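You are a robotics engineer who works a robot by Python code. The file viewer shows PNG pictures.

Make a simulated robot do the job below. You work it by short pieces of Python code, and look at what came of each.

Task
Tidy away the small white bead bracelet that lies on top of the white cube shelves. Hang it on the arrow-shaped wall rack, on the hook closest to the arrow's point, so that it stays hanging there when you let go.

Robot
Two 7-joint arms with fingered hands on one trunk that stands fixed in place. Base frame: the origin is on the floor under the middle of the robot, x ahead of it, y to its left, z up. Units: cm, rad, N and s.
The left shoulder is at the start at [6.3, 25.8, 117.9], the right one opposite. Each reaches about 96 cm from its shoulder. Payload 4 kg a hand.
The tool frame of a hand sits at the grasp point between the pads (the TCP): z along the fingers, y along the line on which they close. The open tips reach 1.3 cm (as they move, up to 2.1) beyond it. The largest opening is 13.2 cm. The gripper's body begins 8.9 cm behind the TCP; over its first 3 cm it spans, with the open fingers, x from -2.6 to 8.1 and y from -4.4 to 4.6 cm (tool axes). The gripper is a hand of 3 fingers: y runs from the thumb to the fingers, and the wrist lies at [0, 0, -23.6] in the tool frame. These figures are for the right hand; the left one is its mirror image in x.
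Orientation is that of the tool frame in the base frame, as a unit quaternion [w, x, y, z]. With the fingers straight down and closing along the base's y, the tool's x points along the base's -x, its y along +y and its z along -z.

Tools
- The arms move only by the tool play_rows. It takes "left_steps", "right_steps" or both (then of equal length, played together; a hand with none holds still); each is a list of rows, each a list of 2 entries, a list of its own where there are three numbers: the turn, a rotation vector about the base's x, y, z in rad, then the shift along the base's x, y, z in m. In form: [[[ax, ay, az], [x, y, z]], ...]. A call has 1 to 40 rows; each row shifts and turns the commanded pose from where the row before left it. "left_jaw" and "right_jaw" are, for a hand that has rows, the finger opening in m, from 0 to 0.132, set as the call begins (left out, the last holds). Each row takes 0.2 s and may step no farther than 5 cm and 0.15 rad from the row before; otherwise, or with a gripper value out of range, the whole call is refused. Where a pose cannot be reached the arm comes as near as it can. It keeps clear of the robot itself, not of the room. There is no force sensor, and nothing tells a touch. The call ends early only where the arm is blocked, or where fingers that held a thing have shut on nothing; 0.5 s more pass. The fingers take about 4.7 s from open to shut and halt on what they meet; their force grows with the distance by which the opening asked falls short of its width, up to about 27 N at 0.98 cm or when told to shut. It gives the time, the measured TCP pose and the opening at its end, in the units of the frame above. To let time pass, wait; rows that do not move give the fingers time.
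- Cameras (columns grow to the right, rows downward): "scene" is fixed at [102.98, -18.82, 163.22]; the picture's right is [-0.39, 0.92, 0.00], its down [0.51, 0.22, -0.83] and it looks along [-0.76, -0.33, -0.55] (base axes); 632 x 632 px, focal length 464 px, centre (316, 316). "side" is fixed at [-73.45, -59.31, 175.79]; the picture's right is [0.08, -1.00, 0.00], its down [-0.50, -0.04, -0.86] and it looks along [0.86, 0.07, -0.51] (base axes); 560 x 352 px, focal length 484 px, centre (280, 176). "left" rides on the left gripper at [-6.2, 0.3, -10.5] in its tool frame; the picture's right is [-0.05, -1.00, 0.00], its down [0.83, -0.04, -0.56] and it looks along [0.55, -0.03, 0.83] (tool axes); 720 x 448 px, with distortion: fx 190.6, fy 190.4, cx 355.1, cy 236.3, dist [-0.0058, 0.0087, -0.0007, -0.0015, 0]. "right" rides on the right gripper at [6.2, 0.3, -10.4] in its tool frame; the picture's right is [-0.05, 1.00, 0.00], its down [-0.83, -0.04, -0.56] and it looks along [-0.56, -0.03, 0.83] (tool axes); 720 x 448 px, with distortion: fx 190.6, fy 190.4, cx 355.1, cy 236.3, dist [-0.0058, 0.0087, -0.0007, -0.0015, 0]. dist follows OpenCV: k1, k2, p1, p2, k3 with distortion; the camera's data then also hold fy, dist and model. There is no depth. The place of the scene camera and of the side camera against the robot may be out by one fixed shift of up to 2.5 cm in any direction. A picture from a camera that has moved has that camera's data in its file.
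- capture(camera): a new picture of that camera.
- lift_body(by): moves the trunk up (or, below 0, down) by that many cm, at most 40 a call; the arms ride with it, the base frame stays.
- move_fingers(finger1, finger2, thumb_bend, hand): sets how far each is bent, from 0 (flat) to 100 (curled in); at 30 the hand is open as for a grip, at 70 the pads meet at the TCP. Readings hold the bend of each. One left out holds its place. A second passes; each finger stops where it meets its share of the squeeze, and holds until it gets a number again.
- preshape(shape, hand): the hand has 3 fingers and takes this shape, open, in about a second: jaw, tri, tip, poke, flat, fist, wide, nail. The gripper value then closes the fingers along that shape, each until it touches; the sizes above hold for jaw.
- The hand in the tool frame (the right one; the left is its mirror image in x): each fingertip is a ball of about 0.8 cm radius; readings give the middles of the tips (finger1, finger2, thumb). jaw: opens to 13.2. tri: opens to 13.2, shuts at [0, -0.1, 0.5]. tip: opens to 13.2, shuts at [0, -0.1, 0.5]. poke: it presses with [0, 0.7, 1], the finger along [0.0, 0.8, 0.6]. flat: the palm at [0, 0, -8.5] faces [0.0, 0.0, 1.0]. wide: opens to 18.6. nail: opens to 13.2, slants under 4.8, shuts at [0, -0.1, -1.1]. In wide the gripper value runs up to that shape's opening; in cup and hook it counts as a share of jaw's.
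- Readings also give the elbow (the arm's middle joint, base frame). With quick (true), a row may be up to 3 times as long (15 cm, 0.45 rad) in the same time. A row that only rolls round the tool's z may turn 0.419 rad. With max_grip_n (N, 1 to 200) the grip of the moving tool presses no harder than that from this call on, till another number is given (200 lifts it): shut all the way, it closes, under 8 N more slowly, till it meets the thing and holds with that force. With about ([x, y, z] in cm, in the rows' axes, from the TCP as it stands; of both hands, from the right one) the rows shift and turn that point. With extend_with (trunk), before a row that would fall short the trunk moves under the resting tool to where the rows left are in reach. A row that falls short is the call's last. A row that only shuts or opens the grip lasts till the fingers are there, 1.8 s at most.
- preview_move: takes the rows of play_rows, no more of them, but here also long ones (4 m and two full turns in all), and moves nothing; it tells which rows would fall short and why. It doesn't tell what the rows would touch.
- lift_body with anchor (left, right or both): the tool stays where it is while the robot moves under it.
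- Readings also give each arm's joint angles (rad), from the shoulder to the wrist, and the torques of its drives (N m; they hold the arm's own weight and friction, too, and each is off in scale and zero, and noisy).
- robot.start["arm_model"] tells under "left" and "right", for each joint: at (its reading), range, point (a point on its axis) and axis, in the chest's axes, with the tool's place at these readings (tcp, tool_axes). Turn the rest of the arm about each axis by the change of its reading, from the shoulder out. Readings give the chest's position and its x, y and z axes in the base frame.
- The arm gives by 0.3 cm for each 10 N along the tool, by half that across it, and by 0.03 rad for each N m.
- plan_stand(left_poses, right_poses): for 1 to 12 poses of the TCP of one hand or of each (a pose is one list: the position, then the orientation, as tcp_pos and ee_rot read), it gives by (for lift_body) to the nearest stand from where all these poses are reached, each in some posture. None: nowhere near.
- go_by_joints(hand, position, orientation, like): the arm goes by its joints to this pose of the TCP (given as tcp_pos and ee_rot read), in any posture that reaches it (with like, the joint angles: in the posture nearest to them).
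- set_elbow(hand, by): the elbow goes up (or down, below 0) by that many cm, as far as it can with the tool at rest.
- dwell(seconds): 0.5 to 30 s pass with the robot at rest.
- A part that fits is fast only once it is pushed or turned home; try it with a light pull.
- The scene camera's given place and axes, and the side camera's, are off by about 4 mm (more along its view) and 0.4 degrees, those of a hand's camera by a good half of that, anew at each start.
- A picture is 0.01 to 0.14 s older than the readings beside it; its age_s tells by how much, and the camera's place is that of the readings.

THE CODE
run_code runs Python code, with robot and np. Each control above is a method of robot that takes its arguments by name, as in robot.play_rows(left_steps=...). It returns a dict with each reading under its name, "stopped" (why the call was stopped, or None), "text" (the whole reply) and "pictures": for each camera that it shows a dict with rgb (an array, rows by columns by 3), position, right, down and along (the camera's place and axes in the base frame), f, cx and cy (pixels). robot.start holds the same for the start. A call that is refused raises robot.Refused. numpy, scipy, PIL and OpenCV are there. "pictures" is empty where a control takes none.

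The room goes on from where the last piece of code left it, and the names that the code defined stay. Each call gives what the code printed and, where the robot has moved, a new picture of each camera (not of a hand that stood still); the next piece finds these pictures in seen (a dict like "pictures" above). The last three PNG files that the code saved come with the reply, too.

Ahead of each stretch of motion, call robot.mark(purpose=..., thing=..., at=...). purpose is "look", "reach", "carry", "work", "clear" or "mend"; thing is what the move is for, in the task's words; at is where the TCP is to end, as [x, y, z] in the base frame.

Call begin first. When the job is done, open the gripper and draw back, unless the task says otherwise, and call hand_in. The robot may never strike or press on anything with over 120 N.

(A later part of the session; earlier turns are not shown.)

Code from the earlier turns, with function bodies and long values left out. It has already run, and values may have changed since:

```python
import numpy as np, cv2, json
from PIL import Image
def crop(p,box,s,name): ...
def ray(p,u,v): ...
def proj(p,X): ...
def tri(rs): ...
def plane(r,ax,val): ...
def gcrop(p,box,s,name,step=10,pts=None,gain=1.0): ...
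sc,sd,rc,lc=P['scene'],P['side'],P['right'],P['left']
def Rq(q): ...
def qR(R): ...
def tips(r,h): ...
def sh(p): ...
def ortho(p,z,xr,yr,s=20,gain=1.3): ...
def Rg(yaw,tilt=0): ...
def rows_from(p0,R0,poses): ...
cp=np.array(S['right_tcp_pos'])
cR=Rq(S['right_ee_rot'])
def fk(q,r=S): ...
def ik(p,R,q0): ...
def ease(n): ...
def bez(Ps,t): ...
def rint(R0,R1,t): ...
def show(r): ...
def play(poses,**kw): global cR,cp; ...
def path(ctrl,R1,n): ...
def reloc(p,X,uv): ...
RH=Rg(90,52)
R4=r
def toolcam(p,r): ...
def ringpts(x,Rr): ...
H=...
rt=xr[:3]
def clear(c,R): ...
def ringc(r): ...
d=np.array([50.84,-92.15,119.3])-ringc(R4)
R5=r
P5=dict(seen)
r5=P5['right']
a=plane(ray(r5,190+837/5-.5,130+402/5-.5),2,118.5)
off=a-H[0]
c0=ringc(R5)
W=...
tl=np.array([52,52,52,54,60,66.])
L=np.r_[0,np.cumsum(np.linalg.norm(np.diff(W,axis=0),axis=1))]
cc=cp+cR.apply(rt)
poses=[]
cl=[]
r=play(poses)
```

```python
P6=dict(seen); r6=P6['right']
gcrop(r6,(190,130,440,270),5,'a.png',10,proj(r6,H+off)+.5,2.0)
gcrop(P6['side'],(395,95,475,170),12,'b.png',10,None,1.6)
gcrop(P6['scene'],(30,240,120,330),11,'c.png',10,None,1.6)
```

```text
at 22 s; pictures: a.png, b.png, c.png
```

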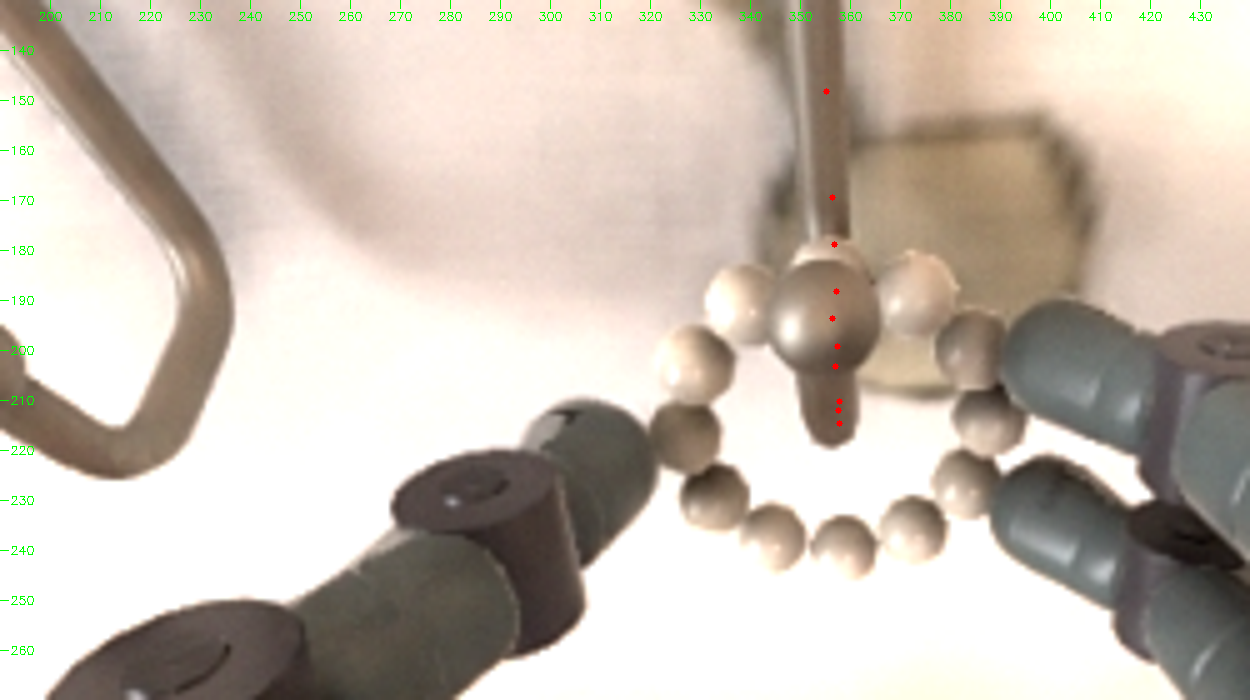

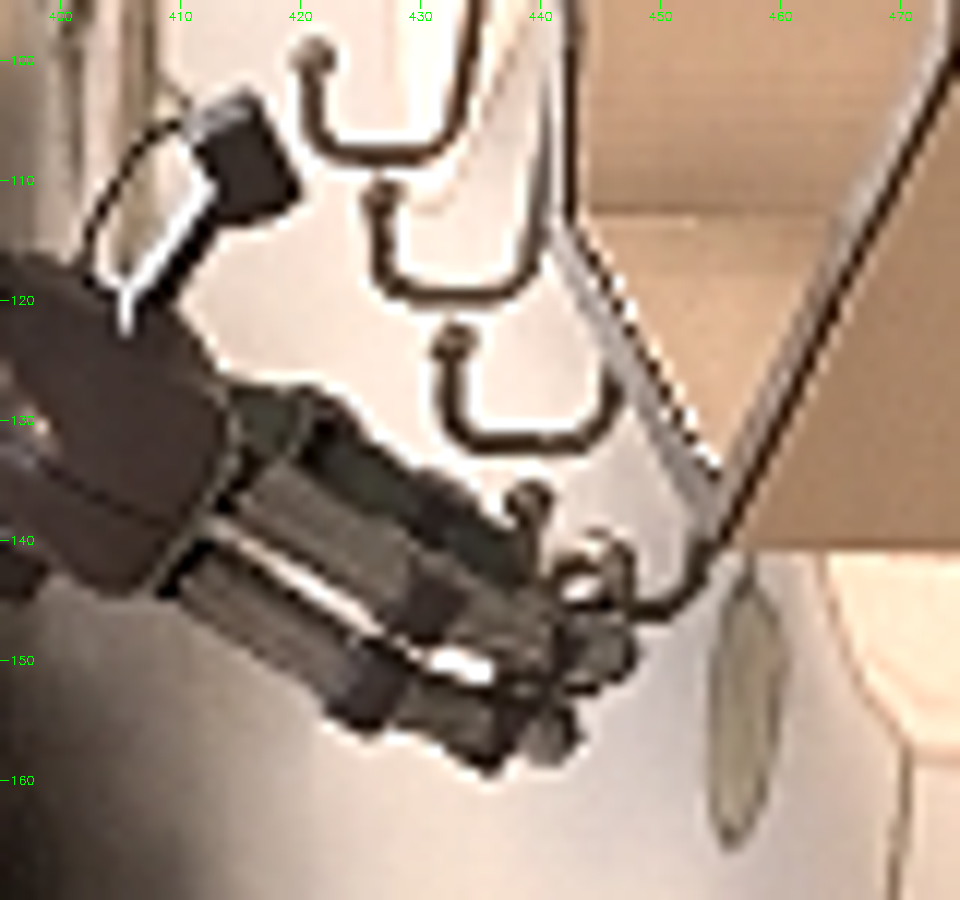

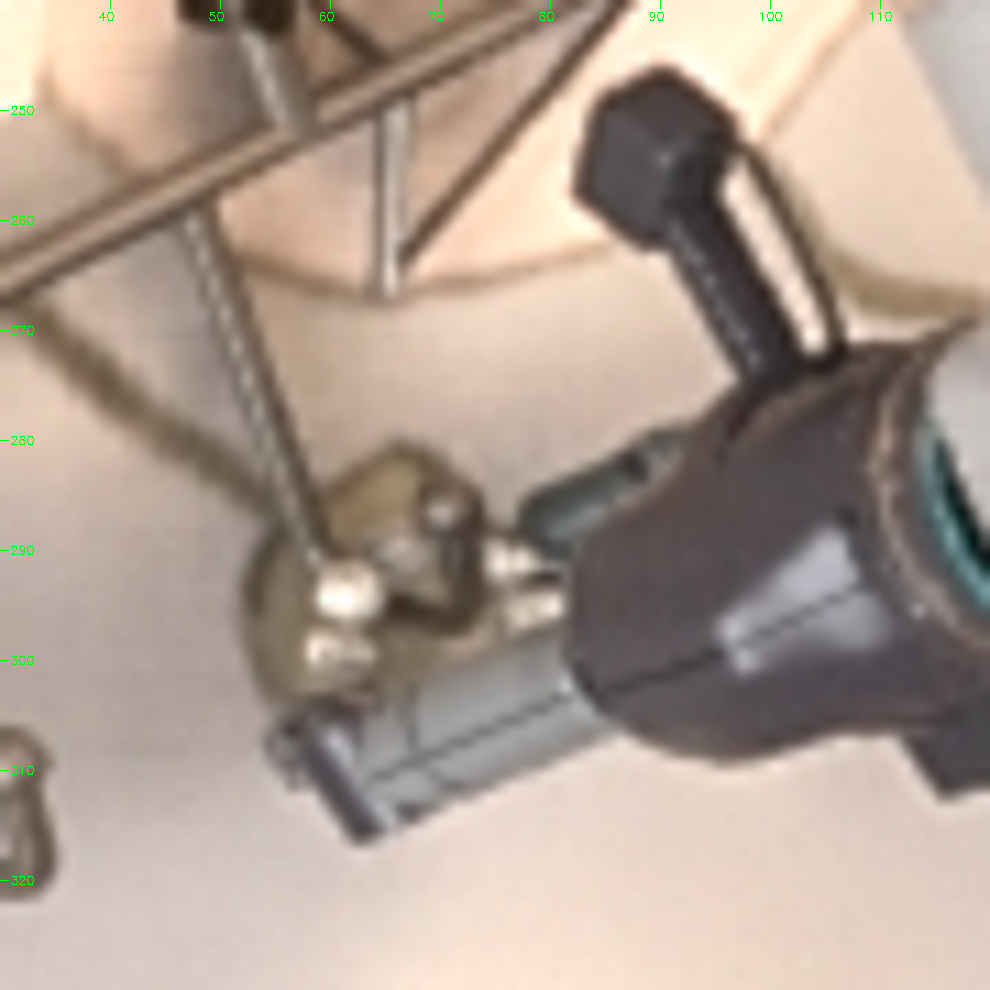

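```python
r=play(path([cp+[0.05,0,-0.35]],cR,2))
robot.mark(purpose='clear',thing='small white bead bracelet',at=[50.0,-77.0,121.0])
r=play([(cp,cR)]*5,right_jaw=0.07)
gcrop(robot.capture(camera='right')['pictures']['right'],(190,130,440,270),5,'a.png',10,None,2.0)
```

```text
stopped None
t 22.6
right_tcp_pos [51.18, -93.23, 115.42]
right_ee_rot [0.384, 0.596, -0.593, 0.382]
right_width 4.49
right_bend [56.0, 56.0, 57.0]
right_fingertips [[1.17, 3.15, 0.51], [-1.21, 3.1, 0.48], [0.04, -2.98, 0.38]]
right_joint angles [-0.379, 2.29, -0.194, 0.93, -1.744, 0.96, -0.093]
right_joint torques [14.58, 16.48, 2.5, -7.2, -0.35, -0.17, -0.08]
right_elbow [19.86, -51.72, 135.3]
chest position [2.7, -0.28, 118.49]
stopped None
t 24.8
right_tcp_pos [51.17, -93.22, 115.42]
right_ee_rot [0.384, 0.596, -0.593, 0.382]
right_width 6.91
right_bend [49.0, 49.0, 49.0]
right_fingertips [[1.15, 4.29, 0.44], [-1.19, 4.33, 0.51], [-0.01, -4.37, 0.41]]
right_joint angles [-0.379, 2.29, -0.195, 0.932, -1.744, 0.96, -0.093]
right_joint torques [14.5, 16.33, 2.35, -7.55, -0.27, -0.18, -0.13]
right_elbow [19.86, -51.72, 135.3]
chest position [2.7, -0.28, 118.49]
at 25 s; pictures: scene, right, side, a.png
```

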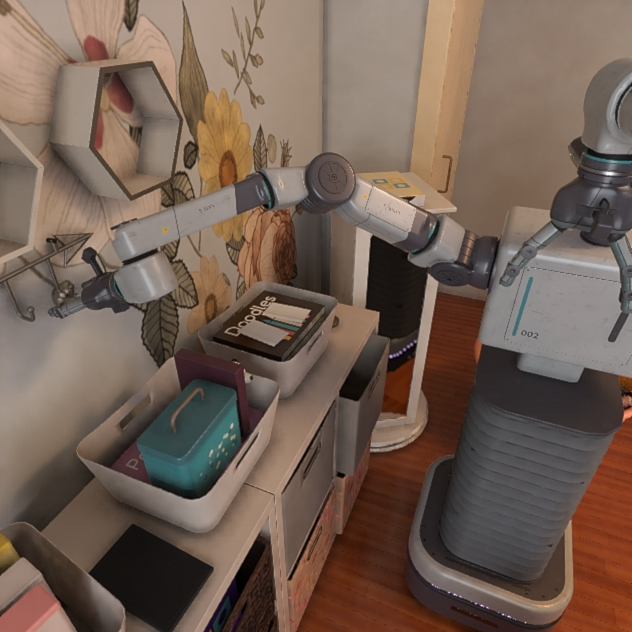

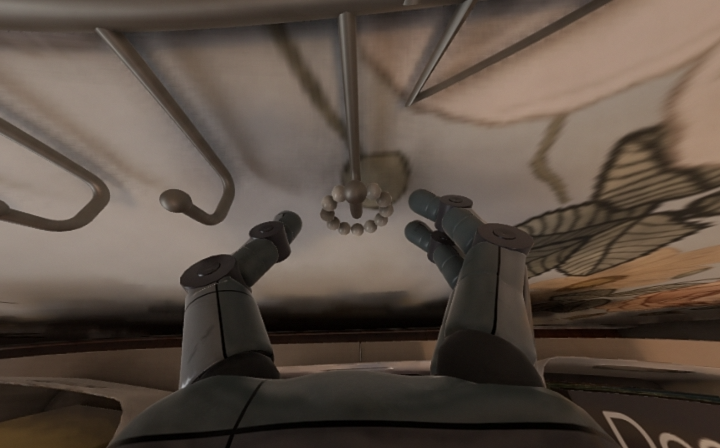

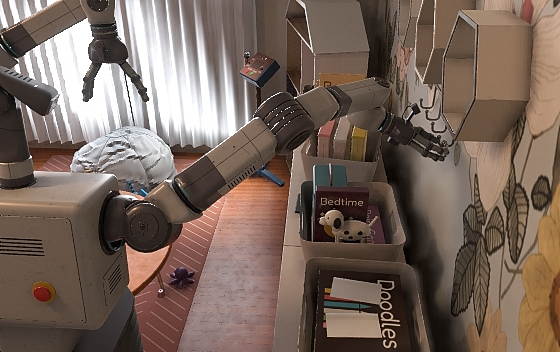

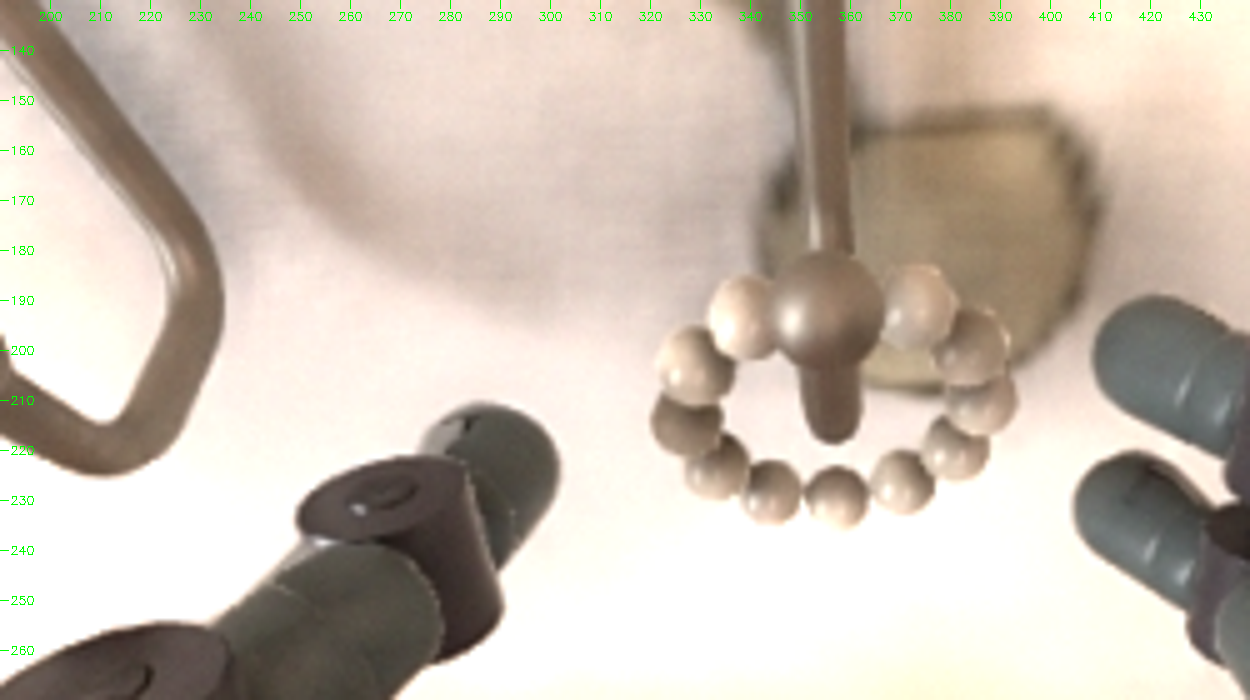

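```python
r=play(path([cp+[0,8,2.5],[50.0,-77.0,121.0]],cR,9))
```

```text
stopped None
t 27.2
right_tcp_pos [49.64, -76.78, 121.16]
right_ee_rot [0.384, 0.596, -0.593, 0.382]
right_width 6.91
right_bend [49.0, 49.0, 49.0]
right_fingertips [[1.15, 4.29, 0.44], [-1.19, 4.33, 0.51], [-0.01, -4.37, 0.41]]
right_joint angles [0.003, 2.304, -0.049, 1.466, -1.981, 1.415, 0.065]
right_joint torques [12.45, 15.52, 5.84, -6.34, -0.39, 0.02, -0.12]
right_elbow [12.96, -51.25, 139.65]
chest position [2.68, -0.24, 118.46]
at 27 s; pictures: scene, right, side
```

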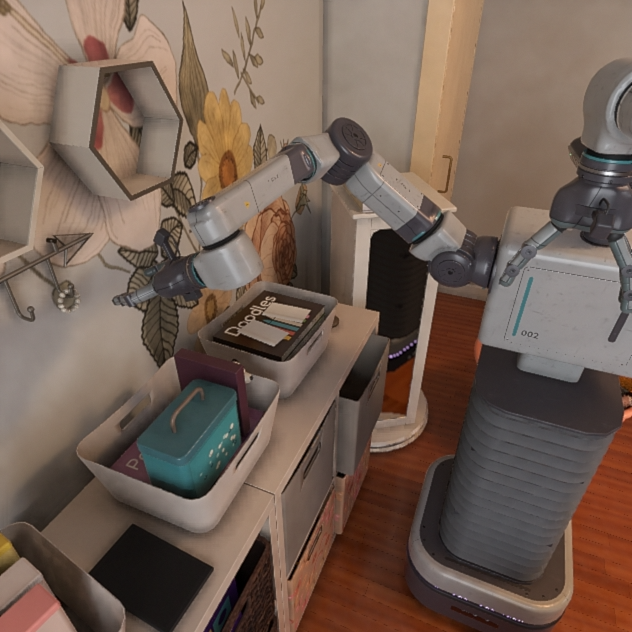

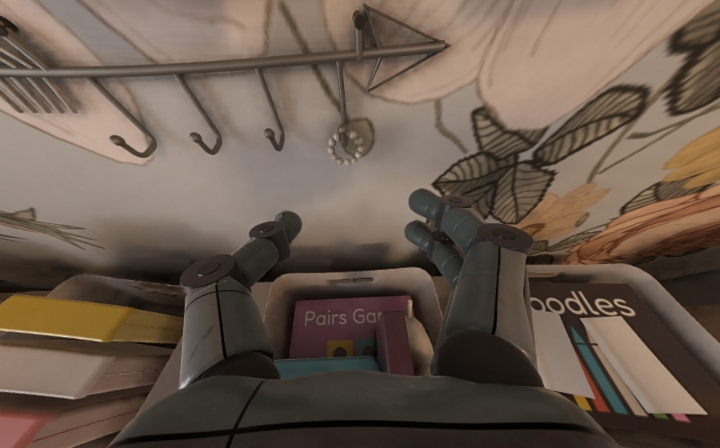

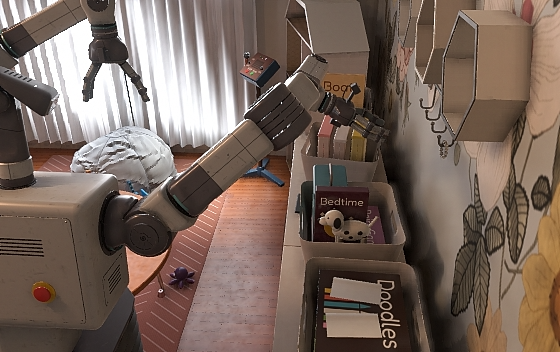

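```python
gcrop(seen['scene'],(0,220,120,340),8,'a.png',10,None,1.5)
gcrop(seen['side'],(400,85,480,175),10,'b.png',10,None,1.3)
df=np.abs(cv2.GaussianBlur(seen['scene']['rgb'],(3,3),0).astype(int)-cv2.GaussianBlur(sc['rgb'],(3,3),0).astype(int))
Image.fromarray(np.clip(df*4,0,255).astype(np.uint8)).save('c.png')
```

```text
at 27 s; pictures: a.png, b.png, c.png
```

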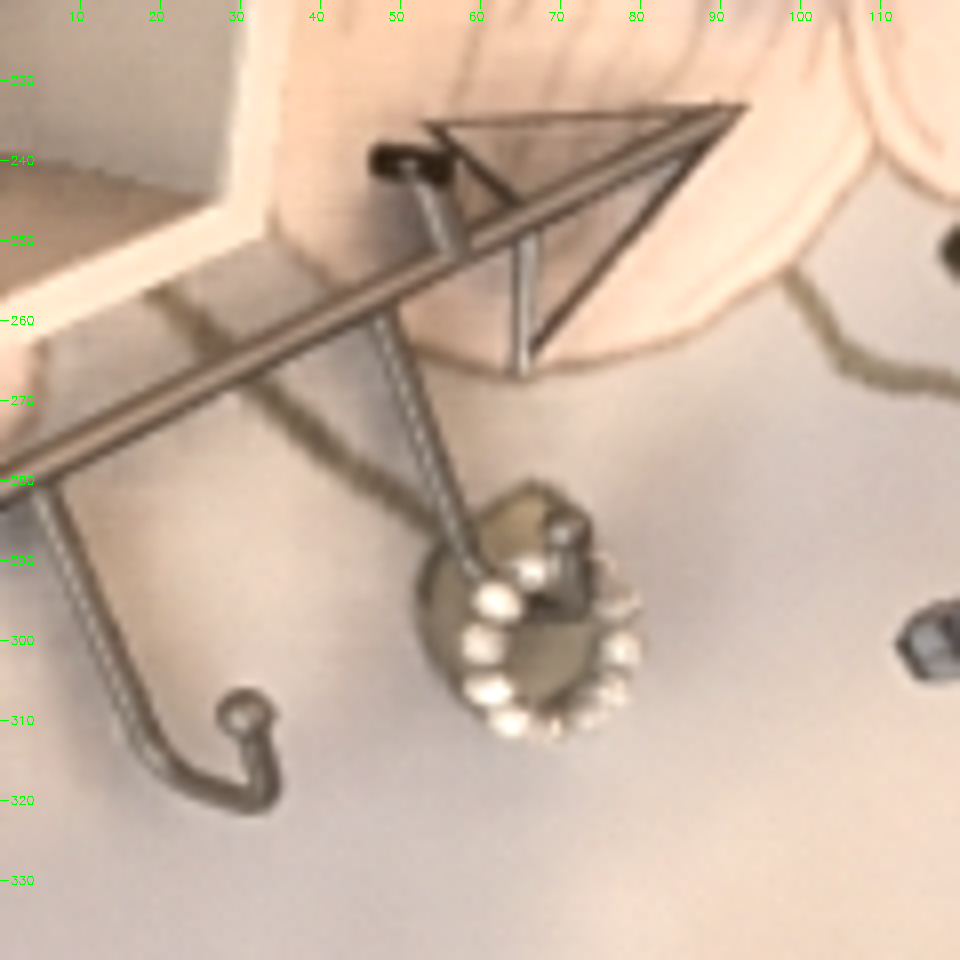

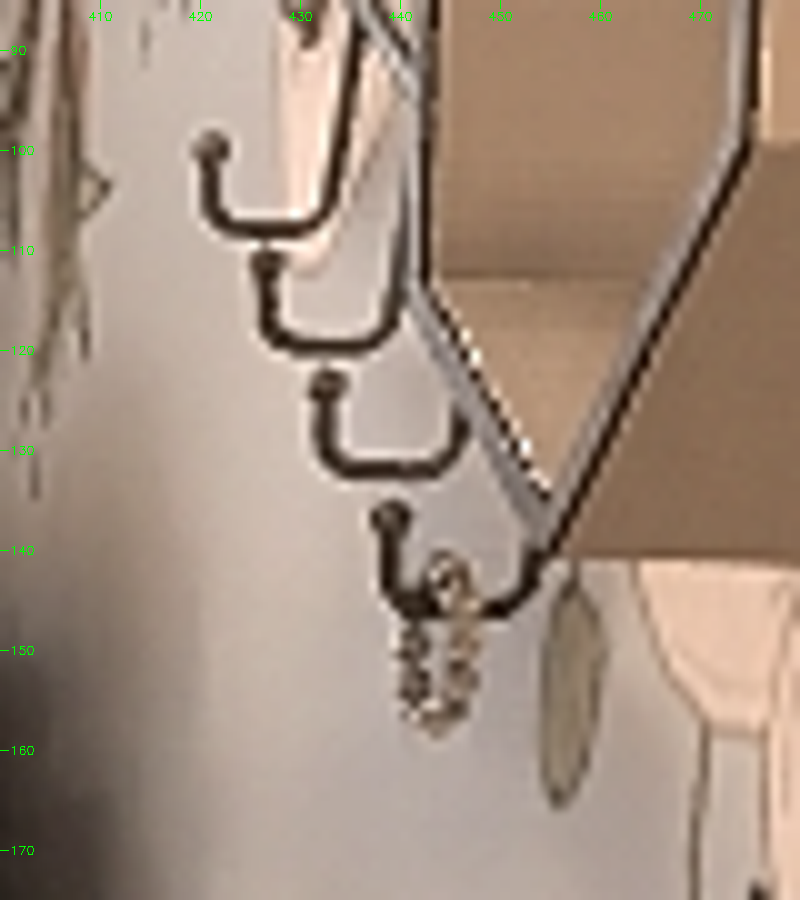

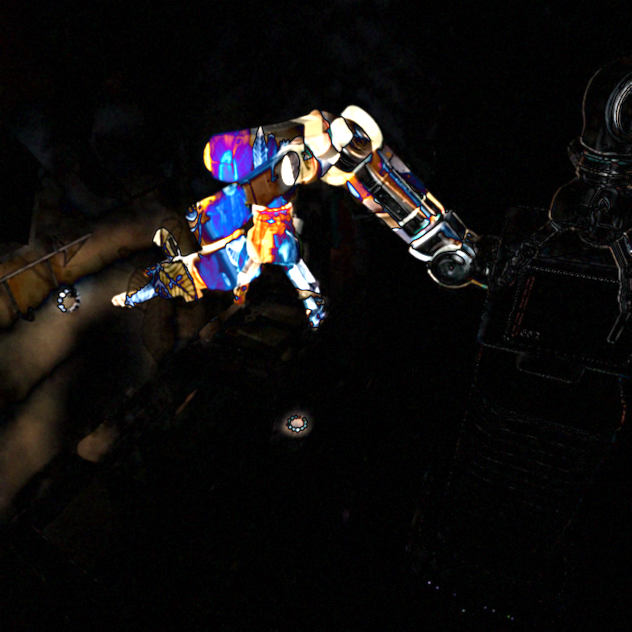

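Request:
hand_in()

```text
Handed in.
```

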